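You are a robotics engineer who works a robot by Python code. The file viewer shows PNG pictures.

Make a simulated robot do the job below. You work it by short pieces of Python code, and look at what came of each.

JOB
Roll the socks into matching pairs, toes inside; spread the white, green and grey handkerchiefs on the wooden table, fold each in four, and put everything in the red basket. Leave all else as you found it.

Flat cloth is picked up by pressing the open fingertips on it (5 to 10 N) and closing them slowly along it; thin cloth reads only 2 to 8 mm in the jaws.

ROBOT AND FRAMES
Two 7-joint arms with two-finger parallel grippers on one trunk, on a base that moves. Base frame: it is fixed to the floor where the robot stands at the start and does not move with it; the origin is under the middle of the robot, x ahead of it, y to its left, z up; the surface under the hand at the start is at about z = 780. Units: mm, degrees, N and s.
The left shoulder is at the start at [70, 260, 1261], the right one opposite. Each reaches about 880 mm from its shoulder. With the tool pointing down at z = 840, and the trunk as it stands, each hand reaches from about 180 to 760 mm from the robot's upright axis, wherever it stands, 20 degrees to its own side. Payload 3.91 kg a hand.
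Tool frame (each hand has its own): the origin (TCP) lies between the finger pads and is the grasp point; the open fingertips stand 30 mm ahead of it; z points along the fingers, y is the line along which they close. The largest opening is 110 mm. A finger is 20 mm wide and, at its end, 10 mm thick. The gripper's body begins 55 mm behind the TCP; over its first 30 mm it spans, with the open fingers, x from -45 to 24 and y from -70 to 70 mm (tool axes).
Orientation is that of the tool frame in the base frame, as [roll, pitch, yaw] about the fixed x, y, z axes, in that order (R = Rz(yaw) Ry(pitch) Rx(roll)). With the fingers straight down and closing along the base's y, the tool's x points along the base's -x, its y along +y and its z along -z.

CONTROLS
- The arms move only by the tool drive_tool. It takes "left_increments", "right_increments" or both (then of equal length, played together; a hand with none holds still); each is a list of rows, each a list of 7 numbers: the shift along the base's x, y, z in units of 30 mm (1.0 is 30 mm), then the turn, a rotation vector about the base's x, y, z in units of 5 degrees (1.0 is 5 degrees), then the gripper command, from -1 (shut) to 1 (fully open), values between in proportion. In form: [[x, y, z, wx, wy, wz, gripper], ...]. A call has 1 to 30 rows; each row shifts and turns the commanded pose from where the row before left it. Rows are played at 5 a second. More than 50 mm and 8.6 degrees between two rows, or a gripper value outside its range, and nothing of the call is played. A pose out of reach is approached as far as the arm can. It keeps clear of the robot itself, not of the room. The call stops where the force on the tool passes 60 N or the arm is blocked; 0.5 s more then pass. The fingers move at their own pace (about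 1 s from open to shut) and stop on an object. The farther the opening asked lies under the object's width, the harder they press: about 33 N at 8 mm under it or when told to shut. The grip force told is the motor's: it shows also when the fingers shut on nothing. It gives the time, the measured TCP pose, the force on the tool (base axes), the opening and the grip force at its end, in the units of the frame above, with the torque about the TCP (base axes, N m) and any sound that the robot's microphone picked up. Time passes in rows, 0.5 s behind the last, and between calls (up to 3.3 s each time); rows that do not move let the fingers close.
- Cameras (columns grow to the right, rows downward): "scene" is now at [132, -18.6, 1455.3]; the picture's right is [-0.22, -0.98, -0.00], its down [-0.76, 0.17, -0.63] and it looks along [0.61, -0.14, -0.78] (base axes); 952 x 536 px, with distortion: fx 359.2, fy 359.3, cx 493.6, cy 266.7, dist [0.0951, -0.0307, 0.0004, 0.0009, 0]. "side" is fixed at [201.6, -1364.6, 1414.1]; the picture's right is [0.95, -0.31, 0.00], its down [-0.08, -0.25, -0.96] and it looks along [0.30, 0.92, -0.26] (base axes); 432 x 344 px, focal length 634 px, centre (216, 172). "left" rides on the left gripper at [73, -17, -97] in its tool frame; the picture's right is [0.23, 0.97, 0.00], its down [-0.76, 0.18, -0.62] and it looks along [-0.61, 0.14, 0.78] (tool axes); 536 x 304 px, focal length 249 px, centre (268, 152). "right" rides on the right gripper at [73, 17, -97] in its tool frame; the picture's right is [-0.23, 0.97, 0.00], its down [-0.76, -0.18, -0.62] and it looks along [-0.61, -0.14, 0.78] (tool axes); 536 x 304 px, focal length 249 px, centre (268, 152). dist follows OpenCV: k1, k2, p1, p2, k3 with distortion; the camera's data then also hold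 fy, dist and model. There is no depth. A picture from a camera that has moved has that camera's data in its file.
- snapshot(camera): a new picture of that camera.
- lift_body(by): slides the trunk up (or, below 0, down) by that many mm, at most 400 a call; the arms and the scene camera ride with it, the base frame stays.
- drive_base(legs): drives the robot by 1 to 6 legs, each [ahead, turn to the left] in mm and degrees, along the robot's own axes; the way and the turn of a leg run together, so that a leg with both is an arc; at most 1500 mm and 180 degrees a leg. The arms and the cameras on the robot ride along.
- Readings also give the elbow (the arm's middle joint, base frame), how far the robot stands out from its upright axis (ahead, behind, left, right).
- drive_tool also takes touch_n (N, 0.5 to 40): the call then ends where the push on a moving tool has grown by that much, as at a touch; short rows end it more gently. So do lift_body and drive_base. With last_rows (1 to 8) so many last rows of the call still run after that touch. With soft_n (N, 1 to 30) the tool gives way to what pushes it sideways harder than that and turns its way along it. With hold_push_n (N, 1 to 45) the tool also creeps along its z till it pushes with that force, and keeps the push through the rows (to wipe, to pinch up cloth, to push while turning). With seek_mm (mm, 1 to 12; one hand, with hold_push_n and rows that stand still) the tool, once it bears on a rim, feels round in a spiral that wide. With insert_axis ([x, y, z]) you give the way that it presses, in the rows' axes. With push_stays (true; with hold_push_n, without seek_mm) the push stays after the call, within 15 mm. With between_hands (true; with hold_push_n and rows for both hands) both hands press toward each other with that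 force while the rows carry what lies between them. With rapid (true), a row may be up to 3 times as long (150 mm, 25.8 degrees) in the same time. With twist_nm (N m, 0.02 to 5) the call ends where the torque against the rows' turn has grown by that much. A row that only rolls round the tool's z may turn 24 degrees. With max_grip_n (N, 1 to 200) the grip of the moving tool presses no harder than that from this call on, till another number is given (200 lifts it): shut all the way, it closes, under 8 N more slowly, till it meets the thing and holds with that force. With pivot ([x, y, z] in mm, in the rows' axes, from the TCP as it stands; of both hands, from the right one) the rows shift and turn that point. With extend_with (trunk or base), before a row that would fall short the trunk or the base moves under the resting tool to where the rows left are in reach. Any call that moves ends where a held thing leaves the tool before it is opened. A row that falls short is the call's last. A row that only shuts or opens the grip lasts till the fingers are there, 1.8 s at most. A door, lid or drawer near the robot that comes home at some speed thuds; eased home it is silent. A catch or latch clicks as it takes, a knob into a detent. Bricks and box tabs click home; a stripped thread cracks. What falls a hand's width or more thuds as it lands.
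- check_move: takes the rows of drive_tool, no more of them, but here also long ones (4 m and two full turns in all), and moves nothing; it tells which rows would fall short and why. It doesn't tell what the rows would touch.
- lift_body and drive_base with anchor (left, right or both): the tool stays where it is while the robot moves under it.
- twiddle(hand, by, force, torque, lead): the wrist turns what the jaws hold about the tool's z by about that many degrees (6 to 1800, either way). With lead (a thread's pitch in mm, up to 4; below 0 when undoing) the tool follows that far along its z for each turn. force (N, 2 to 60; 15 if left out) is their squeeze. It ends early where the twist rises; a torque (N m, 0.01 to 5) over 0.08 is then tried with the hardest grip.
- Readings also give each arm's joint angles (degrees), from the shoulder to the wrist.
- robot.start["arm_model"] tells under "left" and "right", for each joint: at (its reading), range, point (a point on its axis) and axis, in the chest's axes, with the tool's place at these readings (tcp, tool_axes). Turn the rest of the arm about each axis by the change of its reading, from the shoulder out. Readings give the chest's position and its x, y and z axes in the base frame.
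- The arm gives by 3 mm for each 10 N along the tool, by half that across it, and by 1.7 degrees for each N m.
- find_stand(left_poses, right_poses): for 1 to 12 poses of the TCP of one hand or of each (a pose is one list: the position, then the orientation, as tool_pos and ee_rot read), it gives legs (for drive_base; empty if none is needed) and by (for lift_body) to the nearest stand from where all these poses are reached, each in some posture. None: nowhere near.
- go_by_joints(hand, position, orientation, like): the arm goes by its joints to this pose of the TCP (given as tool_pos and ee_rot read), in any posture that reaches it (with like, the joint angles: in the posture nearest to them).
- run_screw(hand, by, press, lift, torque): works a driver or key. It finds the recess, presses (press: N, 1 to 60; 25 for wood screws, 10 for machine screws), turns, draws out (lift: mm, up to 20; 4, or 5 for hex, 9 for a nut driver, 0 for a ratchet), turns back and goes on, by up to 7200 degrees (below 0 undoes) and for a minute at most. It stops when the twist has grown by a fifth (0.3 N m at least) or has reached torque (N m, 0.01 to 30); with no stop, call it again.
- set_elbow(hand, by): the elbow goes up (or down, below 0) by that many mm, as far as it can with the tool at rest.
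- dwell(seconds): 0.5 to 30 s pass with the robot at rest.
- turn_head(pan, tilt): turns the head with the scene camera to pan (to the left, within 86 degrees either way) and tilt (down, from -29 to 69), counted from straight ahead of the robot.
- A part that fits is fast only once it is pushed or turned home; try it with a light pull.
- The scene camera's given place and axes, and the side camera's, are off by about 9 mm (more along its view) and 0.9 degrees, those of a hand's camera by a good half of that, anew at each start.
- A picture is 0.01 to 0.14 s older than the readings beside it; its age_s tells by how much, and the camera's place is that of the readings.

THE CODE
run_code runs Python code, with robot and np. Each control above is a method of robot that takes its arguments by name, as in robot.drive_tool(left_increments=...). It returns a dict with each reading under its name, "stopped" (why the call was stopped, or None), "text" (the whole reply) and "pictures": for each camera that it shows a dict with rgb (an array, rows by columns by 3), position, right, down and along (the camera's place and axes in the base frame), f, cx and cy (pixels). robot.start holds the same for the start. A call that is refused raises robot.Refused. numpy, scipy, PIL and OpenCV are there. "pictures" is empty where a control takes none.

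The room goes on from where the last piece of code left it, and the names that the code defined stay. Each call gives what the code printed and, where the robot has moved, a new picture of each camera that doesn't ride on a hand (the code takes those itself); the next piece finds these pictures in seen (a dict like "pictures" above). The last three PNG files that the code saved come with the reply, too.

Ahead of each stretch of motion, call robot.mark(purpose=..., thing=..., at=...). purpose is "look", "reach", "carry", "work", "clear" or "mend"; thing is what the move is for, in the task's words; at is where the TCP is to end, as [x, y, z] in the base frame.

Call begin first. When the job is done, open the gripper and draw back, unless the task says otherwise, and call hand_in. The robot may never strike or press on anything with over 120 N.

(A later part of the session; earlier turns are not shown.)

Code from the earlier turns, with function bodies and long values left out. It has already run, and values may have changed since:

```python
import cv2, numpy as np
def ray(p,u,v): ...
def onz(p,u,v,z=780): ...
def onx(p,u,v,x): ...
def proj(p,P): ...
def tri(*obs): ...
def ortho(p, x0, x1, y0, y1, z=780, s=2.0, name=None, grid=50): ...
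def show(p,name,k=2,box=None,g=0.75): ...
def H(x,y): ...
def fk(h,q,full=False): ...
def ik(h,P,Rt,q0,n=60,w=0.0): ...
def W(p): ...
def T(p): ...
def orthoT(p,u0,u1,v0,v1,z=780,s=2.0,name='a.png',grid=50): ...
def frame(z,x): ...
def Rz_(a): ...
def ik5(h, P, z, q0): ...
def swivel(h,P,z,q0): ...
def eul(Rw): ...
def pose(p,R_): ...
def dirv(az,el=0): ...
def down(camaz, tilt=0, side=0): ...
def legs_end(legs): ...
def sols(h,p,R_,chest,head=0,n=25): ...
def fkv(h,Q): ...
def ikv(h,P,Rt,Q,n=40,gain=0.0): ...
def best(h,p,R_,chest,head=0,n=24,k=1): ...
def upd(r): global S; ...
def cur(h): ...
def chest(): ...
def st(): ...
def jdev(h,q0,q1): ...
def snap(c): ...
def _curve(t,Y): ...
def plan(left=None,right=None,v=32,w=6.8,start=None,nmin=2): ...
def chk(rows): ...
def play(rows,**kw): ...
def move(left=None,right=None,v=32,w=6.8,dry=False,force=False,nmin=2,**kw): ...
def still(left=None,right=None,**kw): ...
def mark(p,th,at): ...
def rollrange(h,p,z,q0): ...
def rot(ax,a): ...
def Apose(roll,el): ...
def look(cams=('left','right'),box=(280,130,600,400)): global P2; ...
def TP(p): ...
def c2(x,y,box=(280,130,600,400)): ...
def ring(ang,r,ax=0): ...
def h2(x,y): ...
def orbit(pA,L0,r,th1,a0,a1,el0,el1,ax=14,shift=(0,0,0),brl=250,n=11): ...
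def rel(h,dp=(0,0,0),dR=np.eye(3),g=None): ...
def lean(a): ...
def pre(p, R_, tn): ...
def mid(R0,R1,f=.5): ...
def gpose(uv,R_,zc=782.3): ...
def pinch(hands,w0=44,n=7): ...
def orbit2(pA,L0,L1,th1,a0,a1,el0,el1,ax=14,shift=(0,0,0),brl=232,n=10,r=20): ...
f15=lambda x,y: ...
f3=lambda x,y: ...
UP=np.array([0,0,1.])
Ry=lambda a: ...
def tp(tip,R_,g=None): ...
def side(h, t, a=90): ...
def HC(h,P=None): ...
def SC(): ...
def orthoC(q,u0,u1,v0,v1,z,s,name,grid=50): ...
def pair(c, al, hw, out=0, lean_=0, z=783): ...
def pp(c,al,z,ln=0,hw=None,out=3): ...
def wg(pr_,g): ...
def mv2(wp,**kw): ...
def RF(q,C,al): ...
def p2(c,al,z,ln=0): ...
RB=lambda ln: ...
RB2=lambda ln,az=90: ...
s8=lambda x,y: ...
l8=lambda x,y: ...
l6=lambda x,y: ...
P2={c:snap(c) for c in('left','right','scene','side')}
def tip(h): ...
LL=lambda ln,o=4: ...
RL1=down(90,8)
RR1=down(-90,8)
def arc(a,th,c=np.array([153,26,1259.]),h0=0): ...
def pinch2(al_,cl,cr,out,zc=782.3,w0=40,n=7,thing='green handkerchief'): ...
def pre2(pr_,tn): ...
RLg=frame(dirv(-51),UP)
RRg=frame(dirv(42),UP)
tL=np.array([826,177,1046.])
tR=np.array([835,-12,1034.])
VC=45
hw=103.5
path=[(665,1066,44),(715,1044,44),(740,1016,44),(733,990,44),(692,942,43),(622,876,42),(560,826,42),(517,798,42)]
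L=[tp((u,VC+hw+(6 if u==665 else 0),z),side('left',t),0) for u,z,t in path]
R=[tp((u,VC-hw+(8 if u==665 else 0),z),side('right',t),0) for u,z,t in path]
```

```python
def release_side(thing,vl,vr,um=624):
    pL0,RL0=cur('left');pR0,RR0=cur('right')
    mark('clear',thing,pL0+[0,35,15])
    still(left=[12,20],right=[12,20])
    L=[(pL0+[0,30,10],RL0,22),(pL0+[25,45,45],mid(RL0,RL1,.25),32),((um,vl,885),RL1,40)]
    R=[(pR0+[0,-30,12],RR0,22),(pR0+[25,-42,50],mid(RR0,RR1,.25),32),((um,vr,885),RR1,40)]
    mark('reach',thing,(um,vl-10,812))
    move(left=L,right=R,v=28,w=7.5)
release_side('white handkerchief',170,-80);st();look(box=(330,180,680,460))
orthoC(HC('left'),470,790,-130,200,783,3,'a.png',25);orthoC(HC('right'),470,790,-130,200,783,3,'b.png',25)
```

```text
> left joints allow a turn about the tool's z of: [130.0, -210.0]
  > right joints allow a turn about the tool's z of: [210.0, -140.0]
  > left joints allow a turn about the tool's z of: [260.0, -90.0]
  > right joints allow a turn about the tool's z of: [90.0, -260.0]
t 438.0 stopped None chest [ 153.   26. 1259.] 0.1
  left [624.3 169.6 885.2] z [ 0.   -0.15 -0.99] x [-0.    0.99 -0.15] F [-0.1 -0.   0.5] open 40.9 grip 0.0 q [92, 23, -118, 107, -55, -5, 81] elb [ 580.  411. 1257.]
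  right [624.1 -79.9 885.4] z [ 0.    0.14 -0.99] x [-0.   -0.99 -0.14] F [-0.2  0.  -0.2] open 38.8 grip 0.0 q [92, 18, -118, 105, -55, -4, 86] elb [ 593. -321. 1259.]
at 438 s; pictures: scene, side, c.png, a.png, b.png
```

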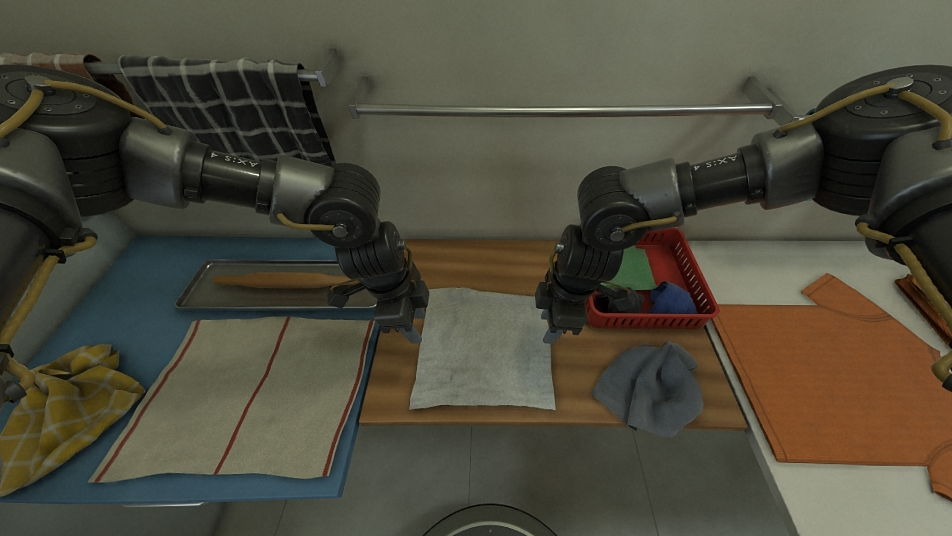

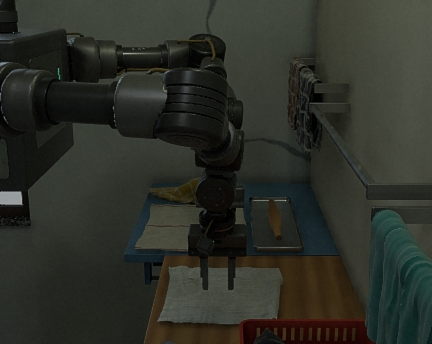

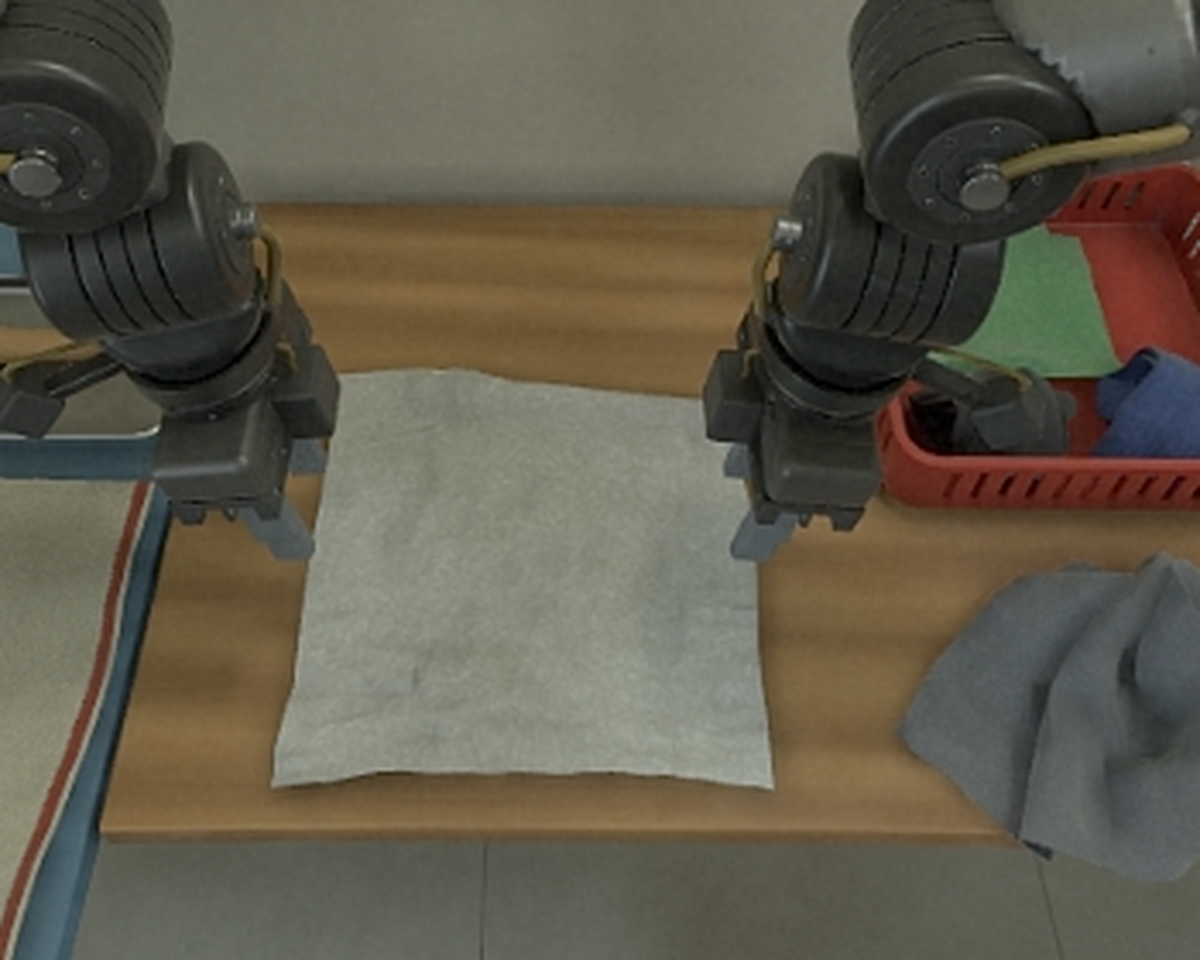

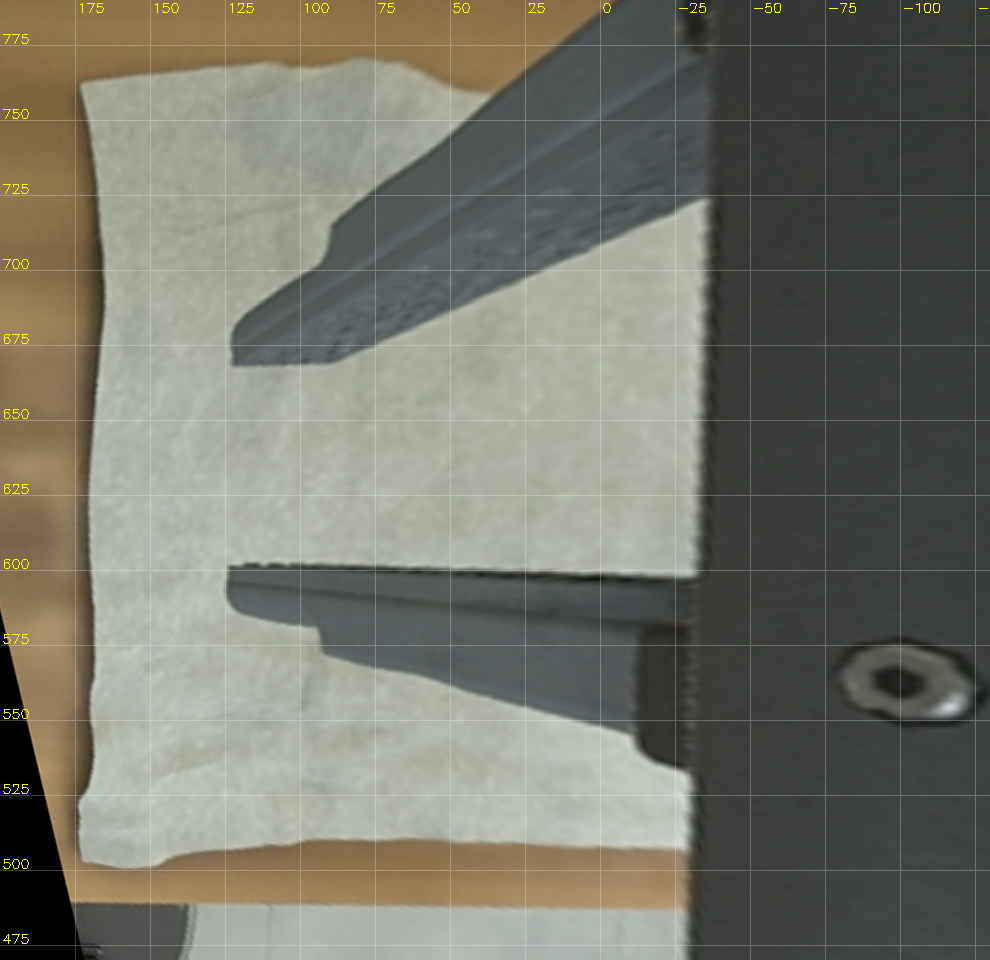

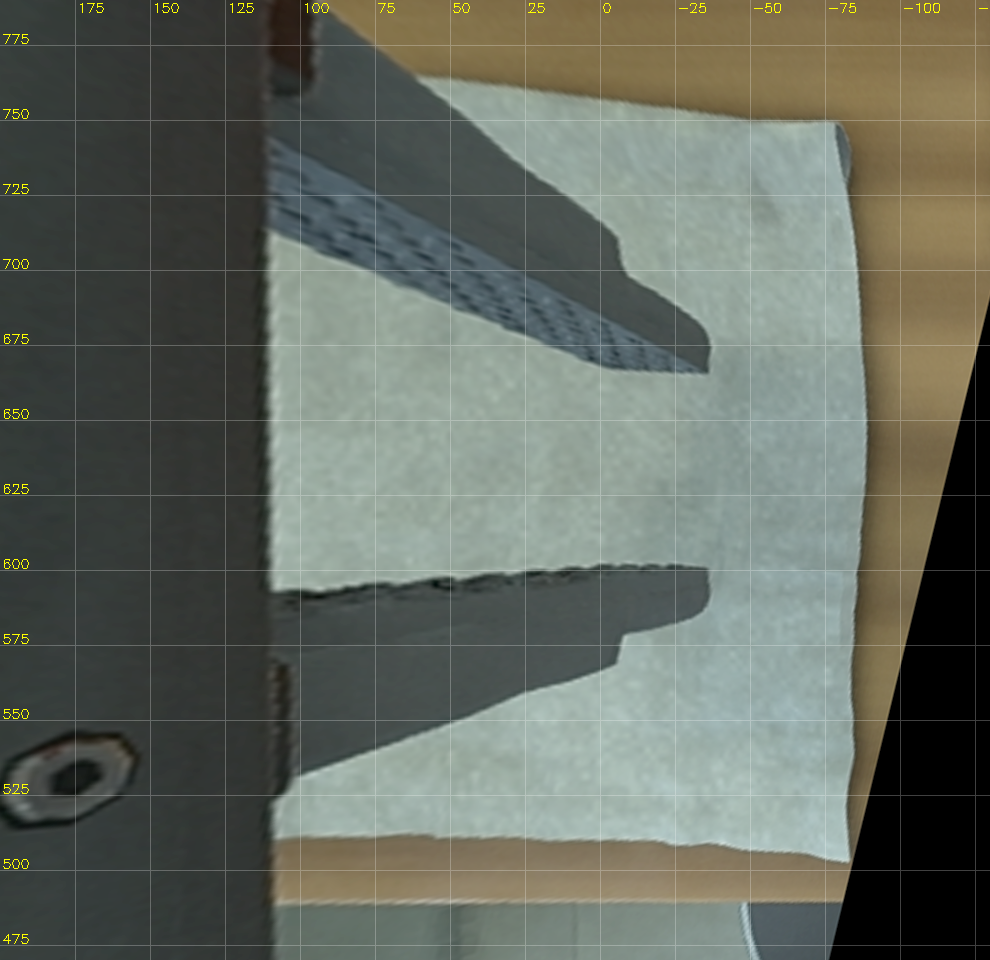

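```python
show(P2['right'],'a.png',8,(60,20,200,130));show(P2['side'],'b.png',9,(145,255,295,335),g=0.6)
```

```text
at 438 s; pictures: a.png, b.png
```

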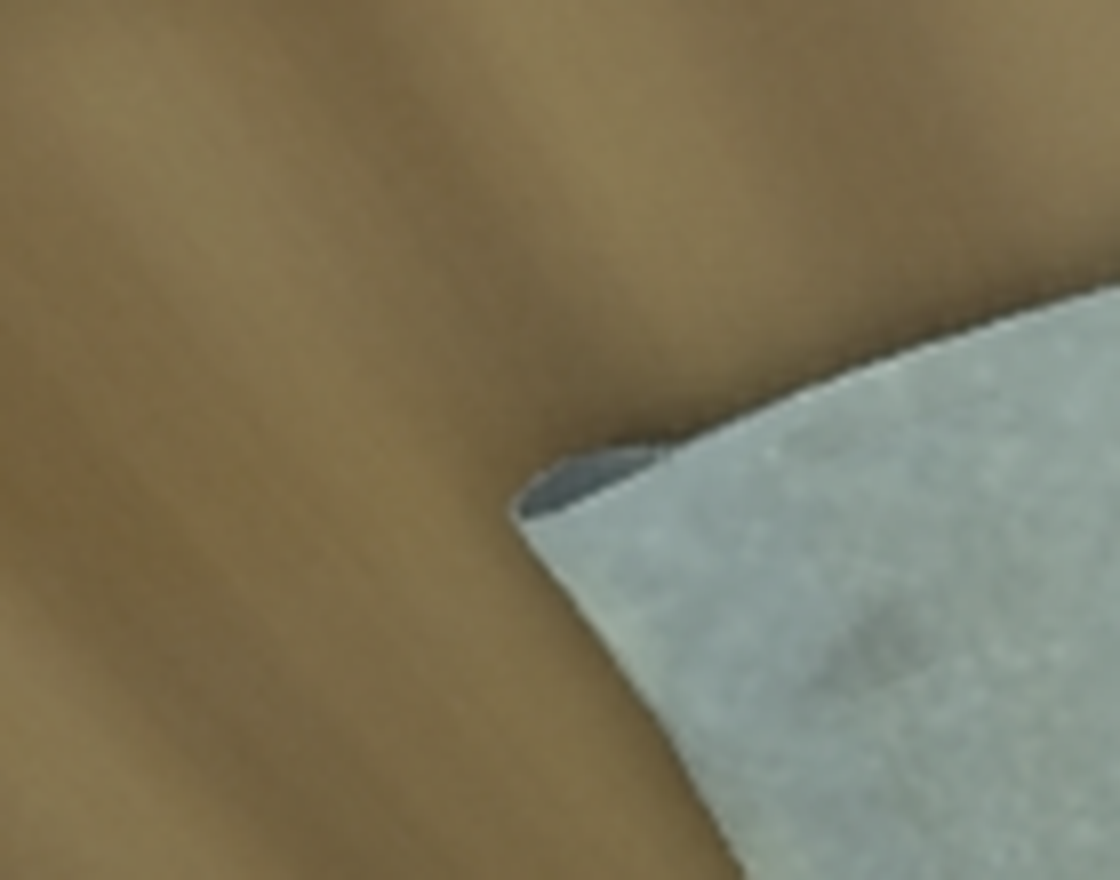

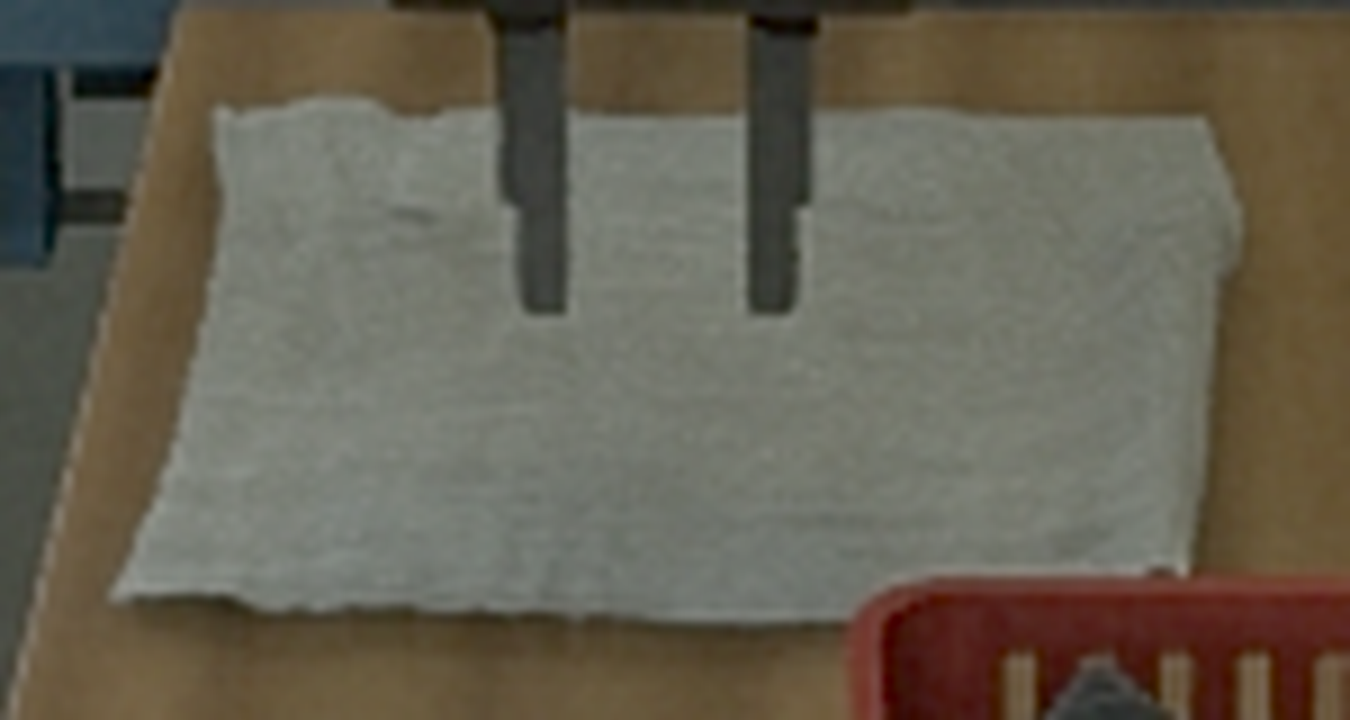

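```python
A=down(90,3);B=down(-90,3);gl=gpose((705,150),A);gr=gpose((703,-69),B)
mark('mend','white handkerchief',gl)
move(left=[(gl+[-8,4,30],A,32),(gl+[0,0,0.3],A,32)],right=[(gr+[-8,-4,30],B,32),(gr+[0,0,0.3],B,32)],v=22)
pinch(['left','right'],w0=32,n=7);st()
hw1=110
wp=[pp((708,40.5),0,806,12),pp((726,40.5),0,828,36)]
mv2(wp,v=14);st();look(box=(380,200,640,420));show(P2['side'],'c.png',8,(160,200,320,335),g=0.6)
```

```text
> left joints allow a turn about the tool's z of: [250.0, -120.0]
  > right joints allow a turn about the tool's z of: [120.0, -250.0]
  > left joints allow a turn about the tool's z of: [250.0, -120.0]
  > right joints allow a turn about the tool's z of: [120.0, -250.0]
t 442.5 stopped None chest [ 151.   26. 1260.] 0.1
  left [704.  151.1 811.9] z [ 0.01 -0.05 -1.  ] x [ 0.    1.   -0.05] F [-0.3  0.4  7.6] open 1.6 grip 22.7 q [84, 10, -122, 76, -54, 3, 68] elb [ 595.  329. 1205.]
  right [704.  -70.1 811.8] z [ 0.    0.05 -1.  ] x [-0.   -1.   -0.05] F [ 1.1 -0.9  6.5] open 1.9 grip 28.3 q [85, 6, -124, 74, -53, 4, 71] elb [ 599. -249. 1207.]
  > left joints allow a turn about the tool's z of: [260.0, -300.0]
  > right joints allow a turn about the tool's z of: [300.0, -270.0]
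t 444.1 stopped None chest [ 153.   25. 1258.] 0.1
  left [708.8 152.3 849.4] z [ 0.59 -0.06 -0.81] x [ 0.03  1.   -0.05] F [-0.3 -0.3 -0.1] open 1.6 grip 23.4 q [86, 16, -125, 103, -46, -47, 79] elb [ 591.  367. 1215.]
  right [707.6 -71.6 849.3] z [ 0.58  0.06 -0.81] x [ 0.04 -1.   -0.05] F [-0.5 -0.1 -0.2] open 1.9 grip 28.3 q [85, 12, -124, 101, -50, -46, 83] elb [ 596. -285. 1211.]
at 444 s; pictures: scene, side, a.png, b.png, c.png
```

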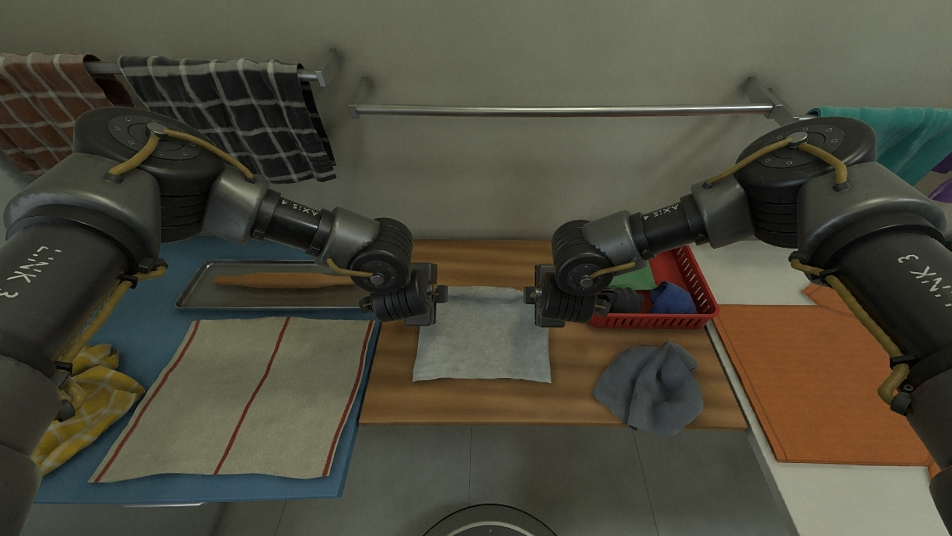

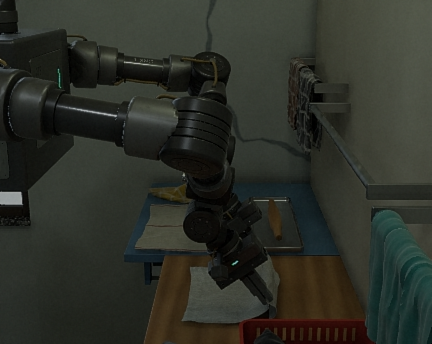

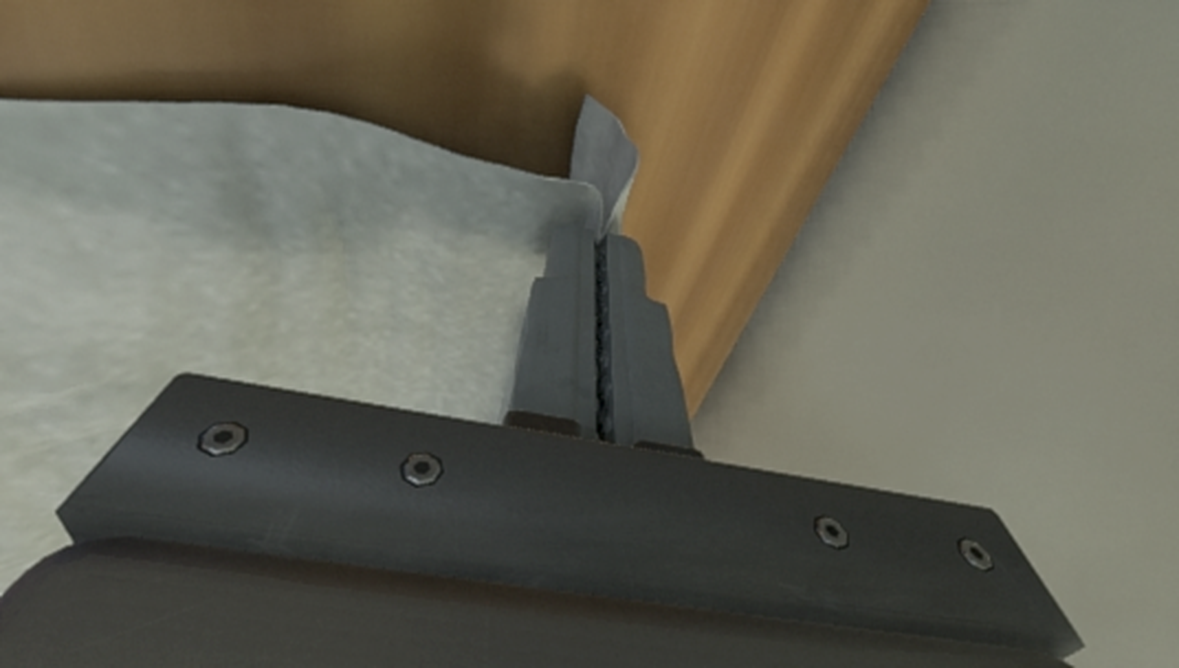

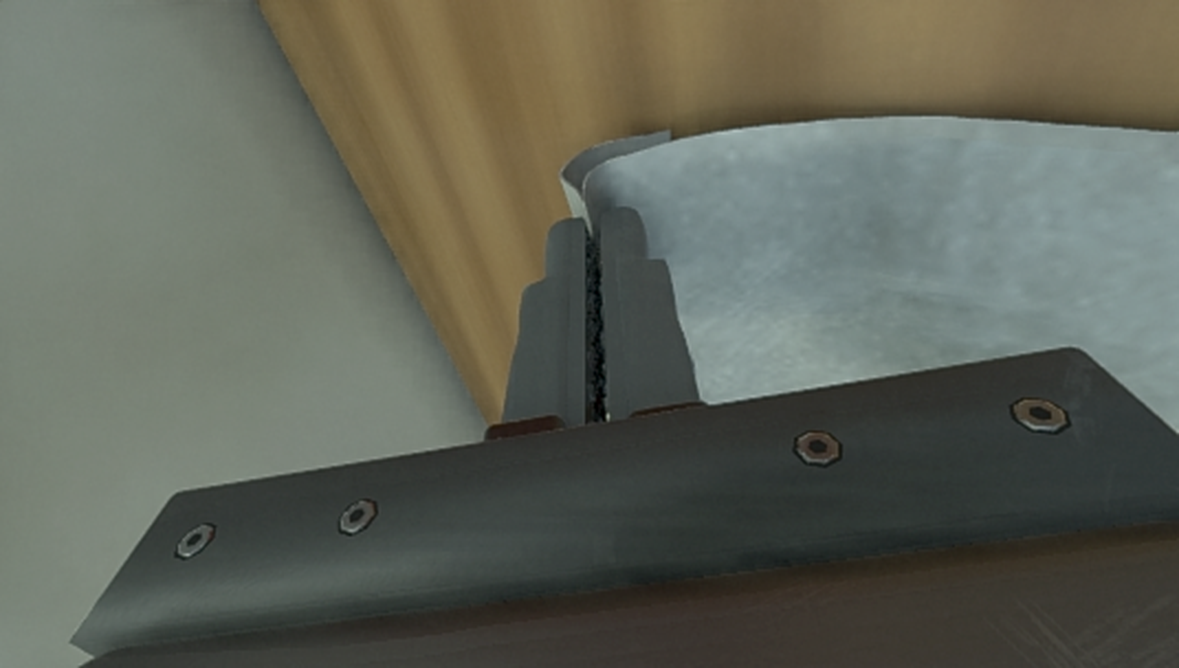

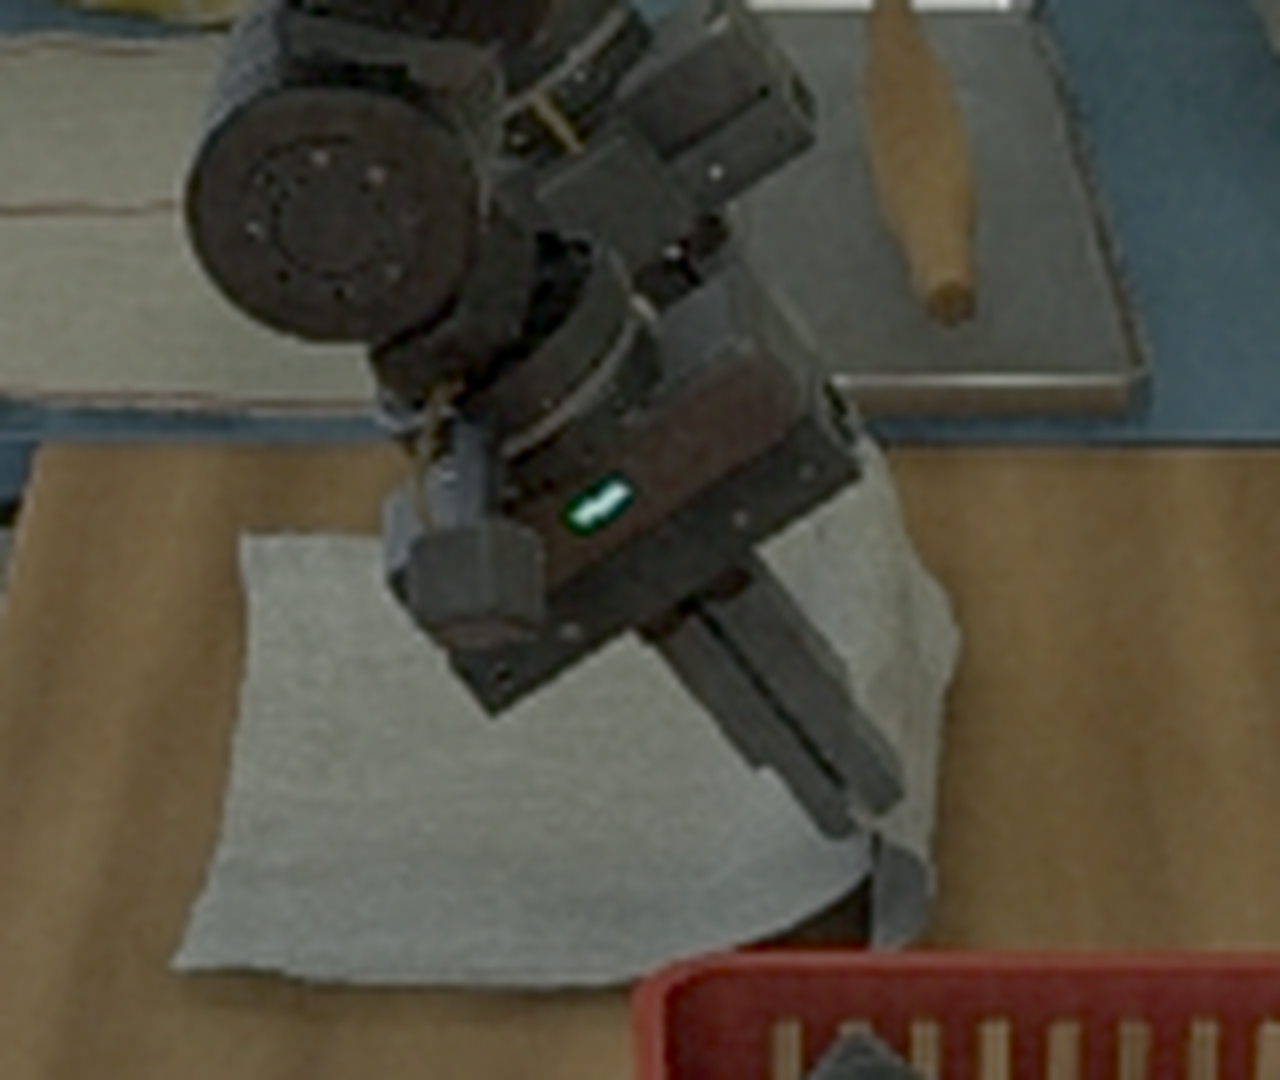

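```python
import inspect
st()
```

```text
t 444.1 stopped None chest [ 153.   25. 1258.] 0.1
  left [708.8 152.3 849.4] z [ 0.59 -0.06 -0.81] x [ 0.03  1.   -0.05] F [-0.3 -0.3 -0.1] open 1.6 grip 23.4 q [86, 16, -125, 103, -46, -47, 79] elb [ 591.  367. 1215.]
  right [707.6 -71.6 849.3] z [ 0.58  0.06 -0.81] x [ 0.04 -1.   -0.05] F [-0.5 -0.1 -0.2] open 1.9 grip 28.3 q [85, 12, -124, 101, -50, -46, 83] elb [ 596. -285. 1211.]
at 444 s; pictures: none, as the robot has not moved
```

```python
look(box=(330,130,650,380))
```

```text
at 444 s; pictures: a.png, b.png, c.png
```

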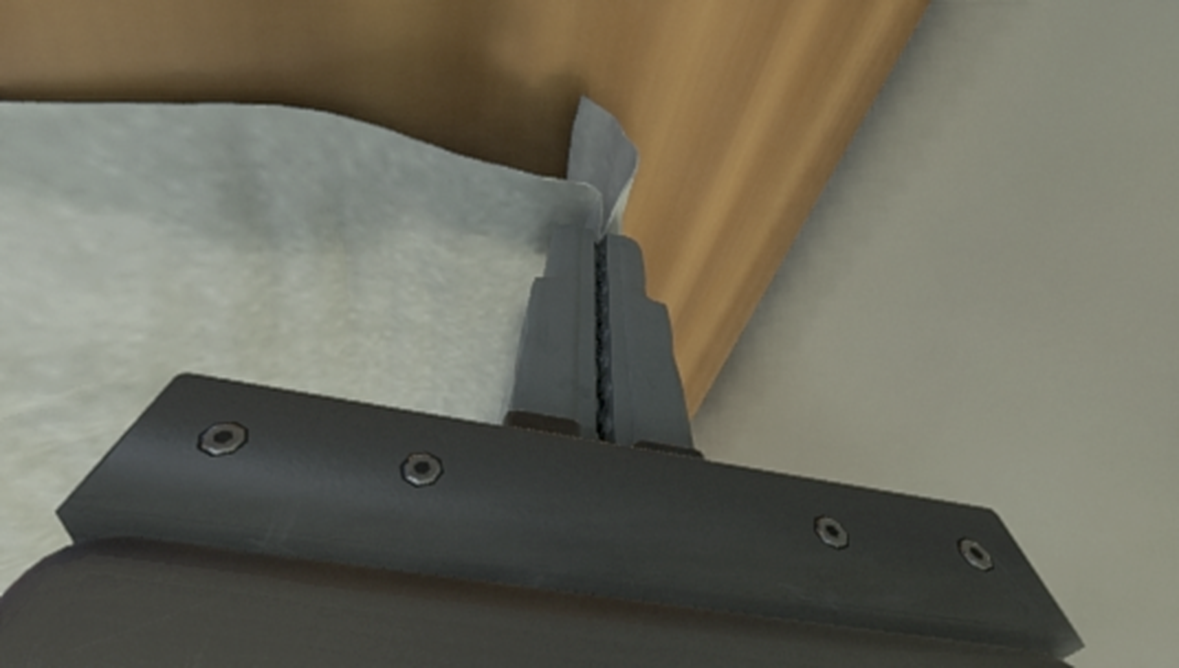

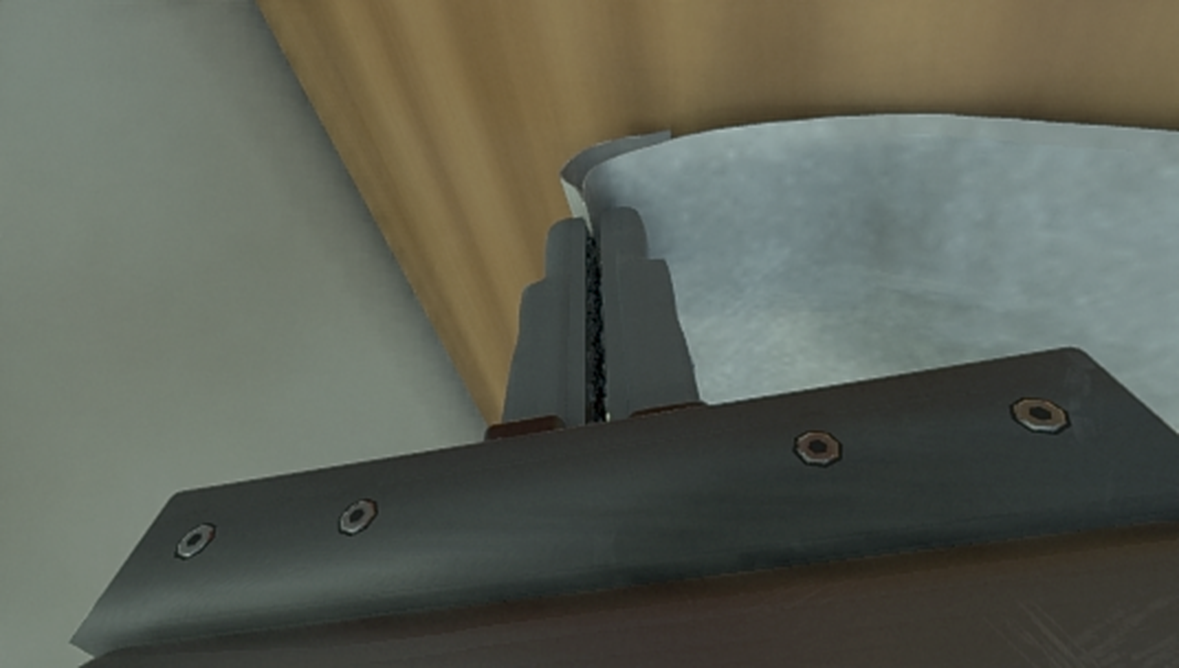

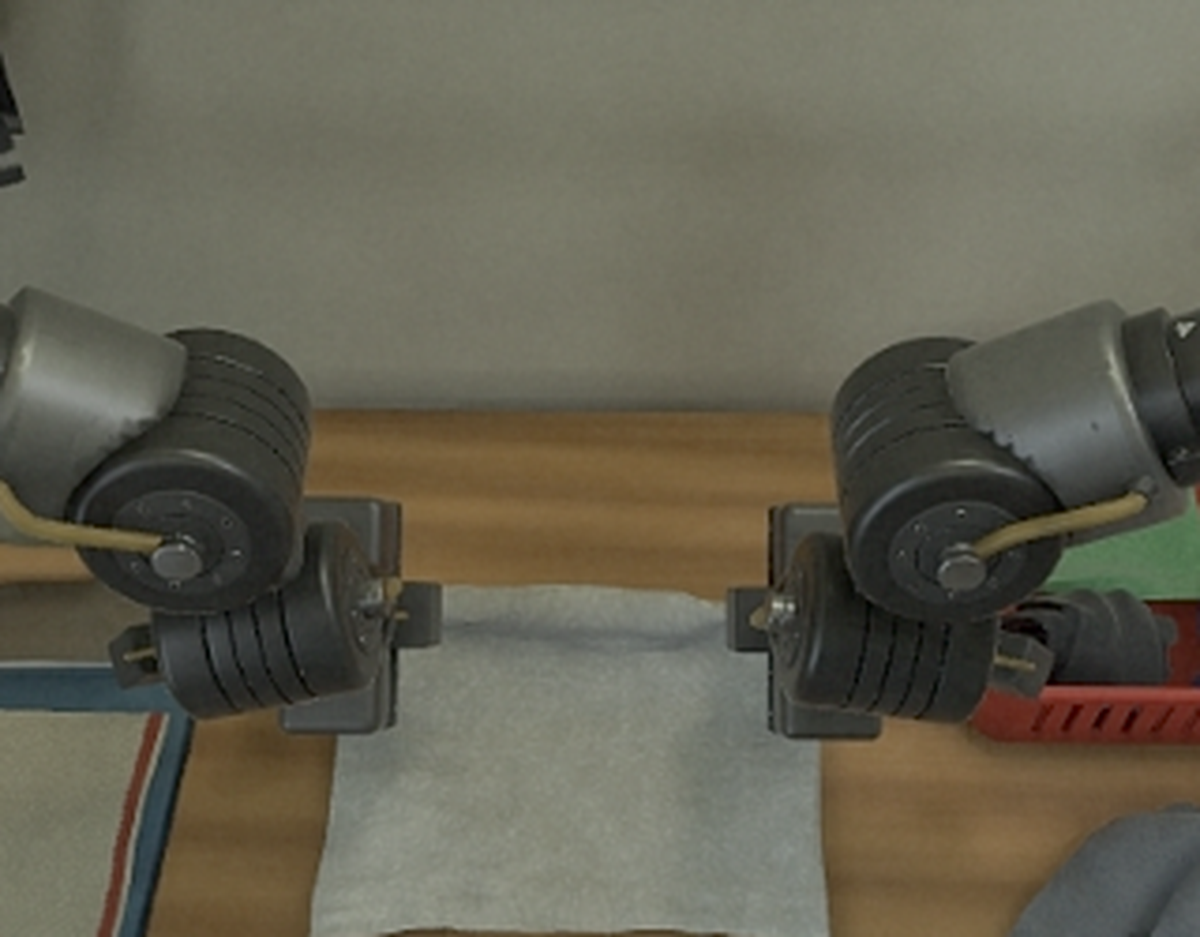

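```python
mark('mend','white handkerchief',(712,150,880))
mv2([pp((728,40.5),0,855,36)],v=14)
st();look(box=(330,130,650,380))
```

```text
> left joints allow a turn about the tool's z of: [260.0, -100.0]
  > right joints allow a turn about the tool's z of: [110.0, -270.0]
t 445.5 stopped None chest [ 153.   26. 1258.] 0.1
  left [710.9 152.2 879.2] z [ 0.58 -0.05 -0.81] x [ 0.03  1.   -0.04] F [-0.2 -0.2 -0.2] open 1.6 grip 22.7 q [89, 16, -123, 106, -52, -45, 84] elb [ 592.  366. 1235.]
  right [710.6 -71.4 879.1] z [ 0.58  0.05 -0.81] x [ 0.03 -1.   -0.04] F [-0.5 -0.3  0.2] open 1.9 grip 28.3 q [88, 12, -121, 104, -56, -44, 87] elb [ 598. -285. 1231.]
at 446 s; pictures: scene, side, a.png, b.png, c.png
```

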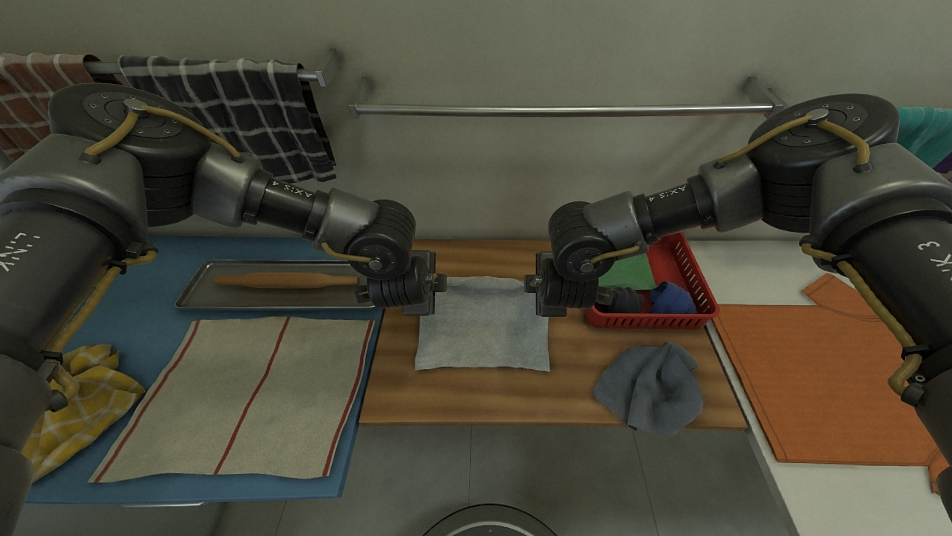

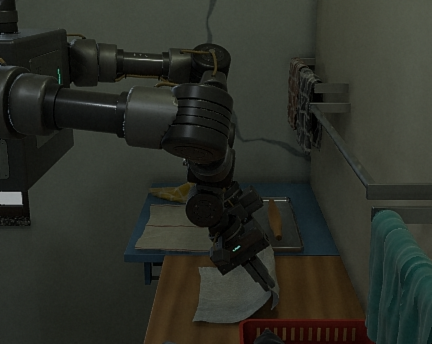

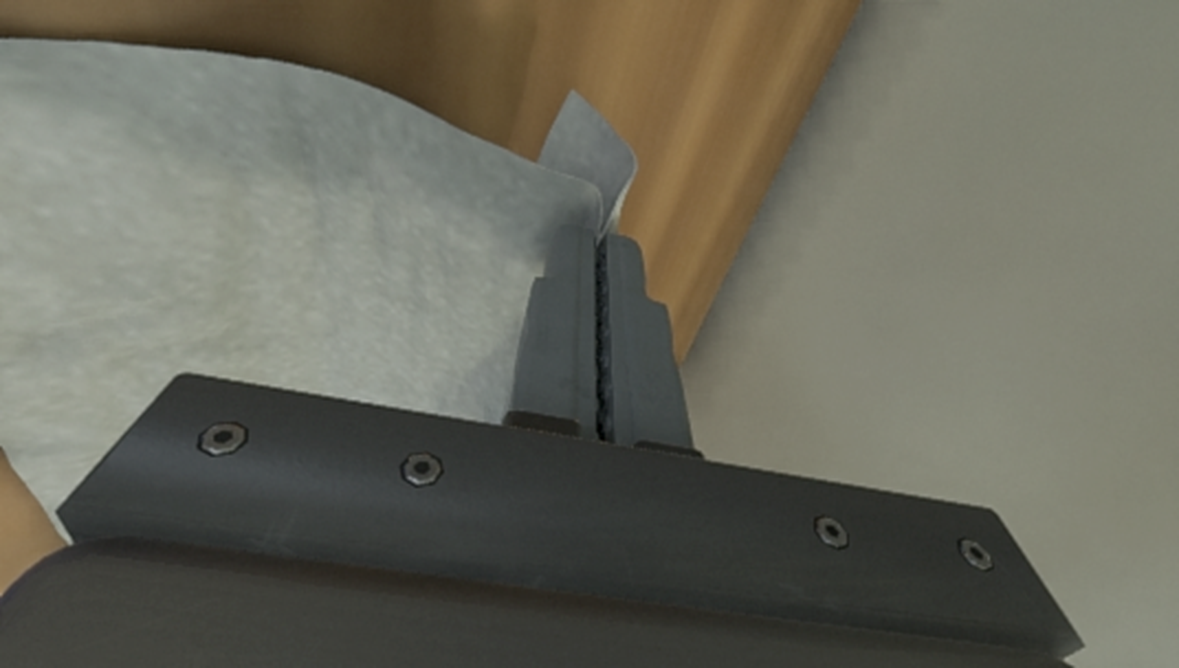

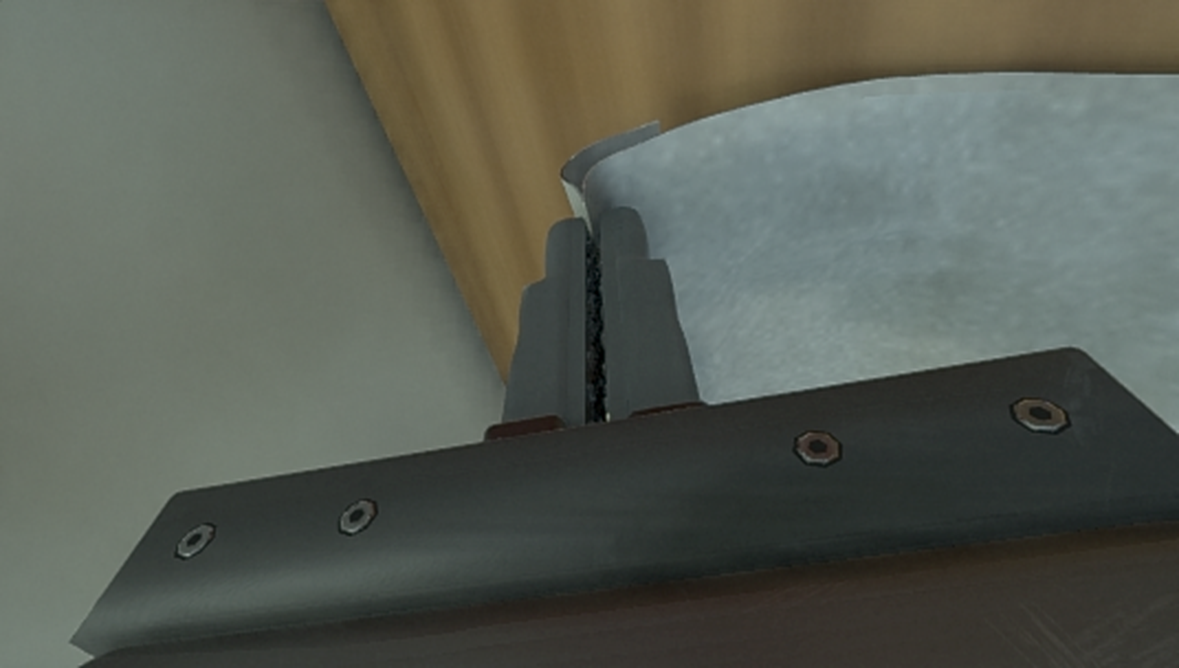

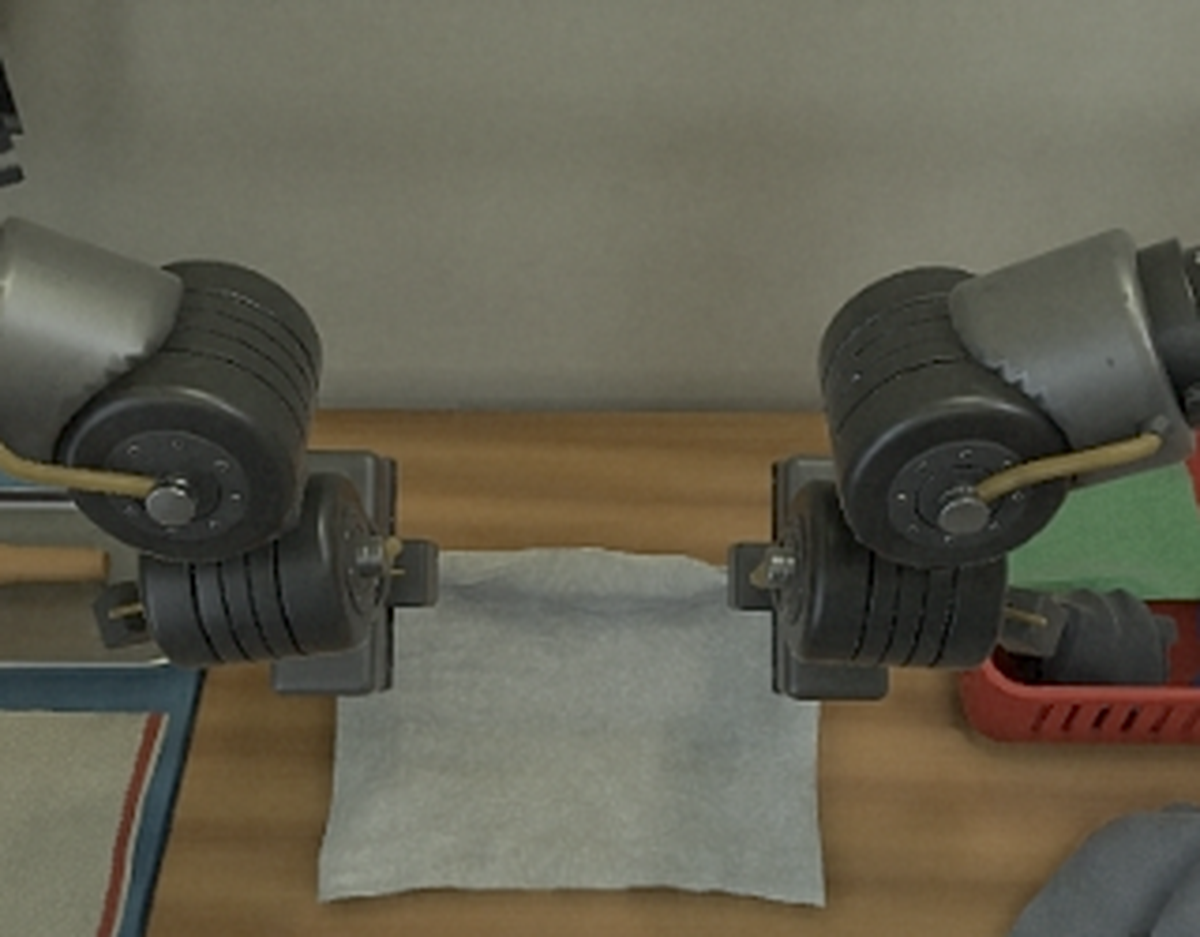

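```python
show(P2['side'],'a.png',8,(180,240,320,340))
q=HC('right');ql=HC('left')
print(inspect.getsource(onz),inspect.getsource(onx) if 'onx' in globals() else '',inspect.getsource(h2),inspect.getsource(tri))
for v in(-80,-85,-90,-95,-100):
    d=ray(q,h2(658,122)) if 'ray' in globals() else None
    if d is not None:
        o=q['position'];print(v,(o+d*(v-o[1])/d[1]).round())
for v in(160,165,170,175):
    d=ray(ql,h2(573,90));o=ql['position'];print(v,(o+d*(v-o[1])/d[1]).round())
```

```text
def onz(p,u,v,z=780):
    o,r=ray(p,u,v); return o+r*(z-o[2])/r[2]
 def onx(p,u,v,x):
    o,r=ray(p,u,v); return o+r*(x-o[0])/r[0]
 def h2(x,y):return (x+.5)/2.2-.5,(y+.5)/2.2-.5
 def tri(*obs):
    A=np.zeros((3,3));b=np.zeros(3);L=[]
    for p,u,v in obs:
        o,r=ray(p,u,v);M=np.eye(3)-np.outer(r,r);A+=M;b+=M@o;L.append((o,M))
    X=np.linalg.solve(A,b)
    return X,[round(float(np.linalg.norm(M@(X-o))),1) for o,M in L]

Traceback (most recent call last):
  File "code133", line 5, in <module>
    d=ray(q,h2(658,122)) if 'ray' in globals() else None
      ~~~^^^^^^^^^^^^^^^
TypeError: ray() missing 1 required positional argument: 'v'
at 446 s; pictures: a.png
```

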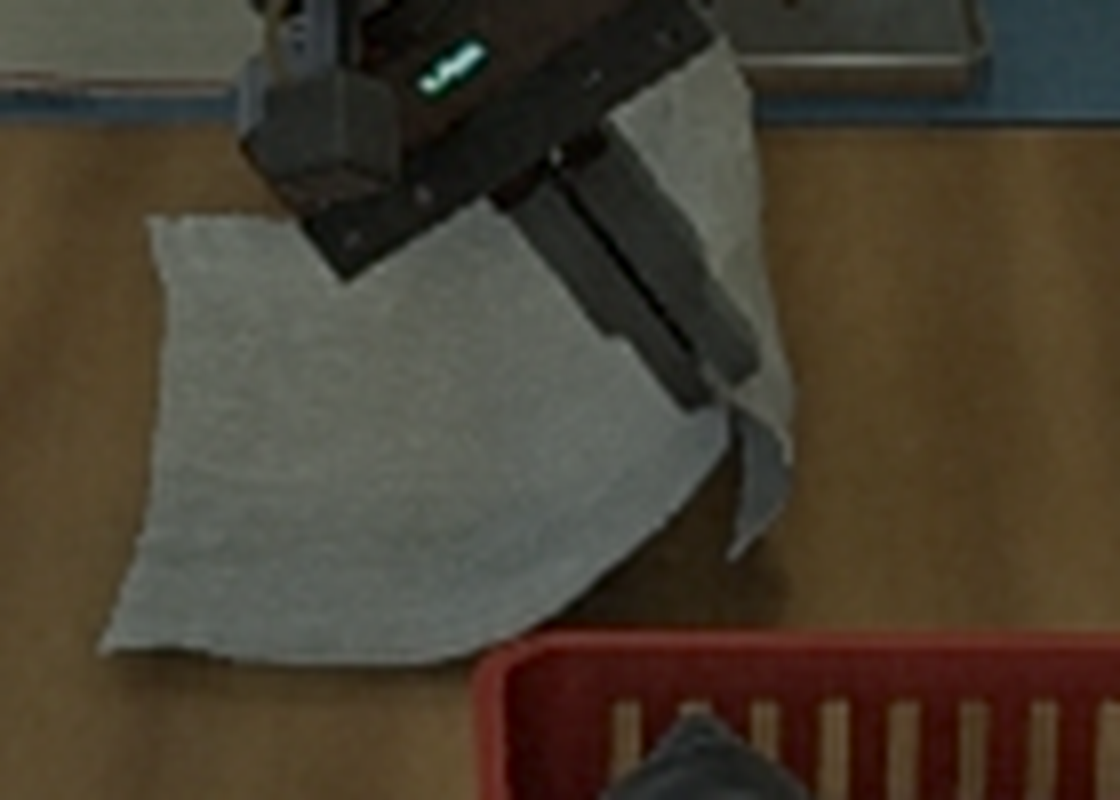

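```python
mark('mend','white handkerchief',(686,150,826))
mv2([pp((740,40.5),0,830,42),pp((736,40.5),0,817,43),pp((718,40.5),0,810,41),pp((702,40.5),0,801,32)],v=11)
st();look(box=None);show(P2['side'],'c.png',8,(180,240,320,340))
```

```text
> left joints allow a turn about the tool's z of: [260.0, -300.0]
  > right joints allow a turn about the tool's z of: [300.0, -270.0]
t 447.5 stopped None chest [ 153.   25. 1258.] 0.1
  left [685.9 152.6 827.1] z [ 0.53 -0.05 -0.85] x [ 0.03  1.   -0.04] F [-0.3 -0.2 -0.2] open 1.6 grip 22.8 q [81, 18, -121, 103, -50, -47, 77] elb [ 584.  375. 1186.]
  right [685.6 -70.8 826.5] z [ 0.53  0.06 -0.84] x [ 0.03 -1.   -0.05] F [-0.  -0.2  0. ] open 1.9 grip 28.1 q [80, 13, -119, 101, -52, -47, 81] elb [ 590. -295. 1180.]
at 448 s; pictures: scene, side, a.png, b.png, c.png
```

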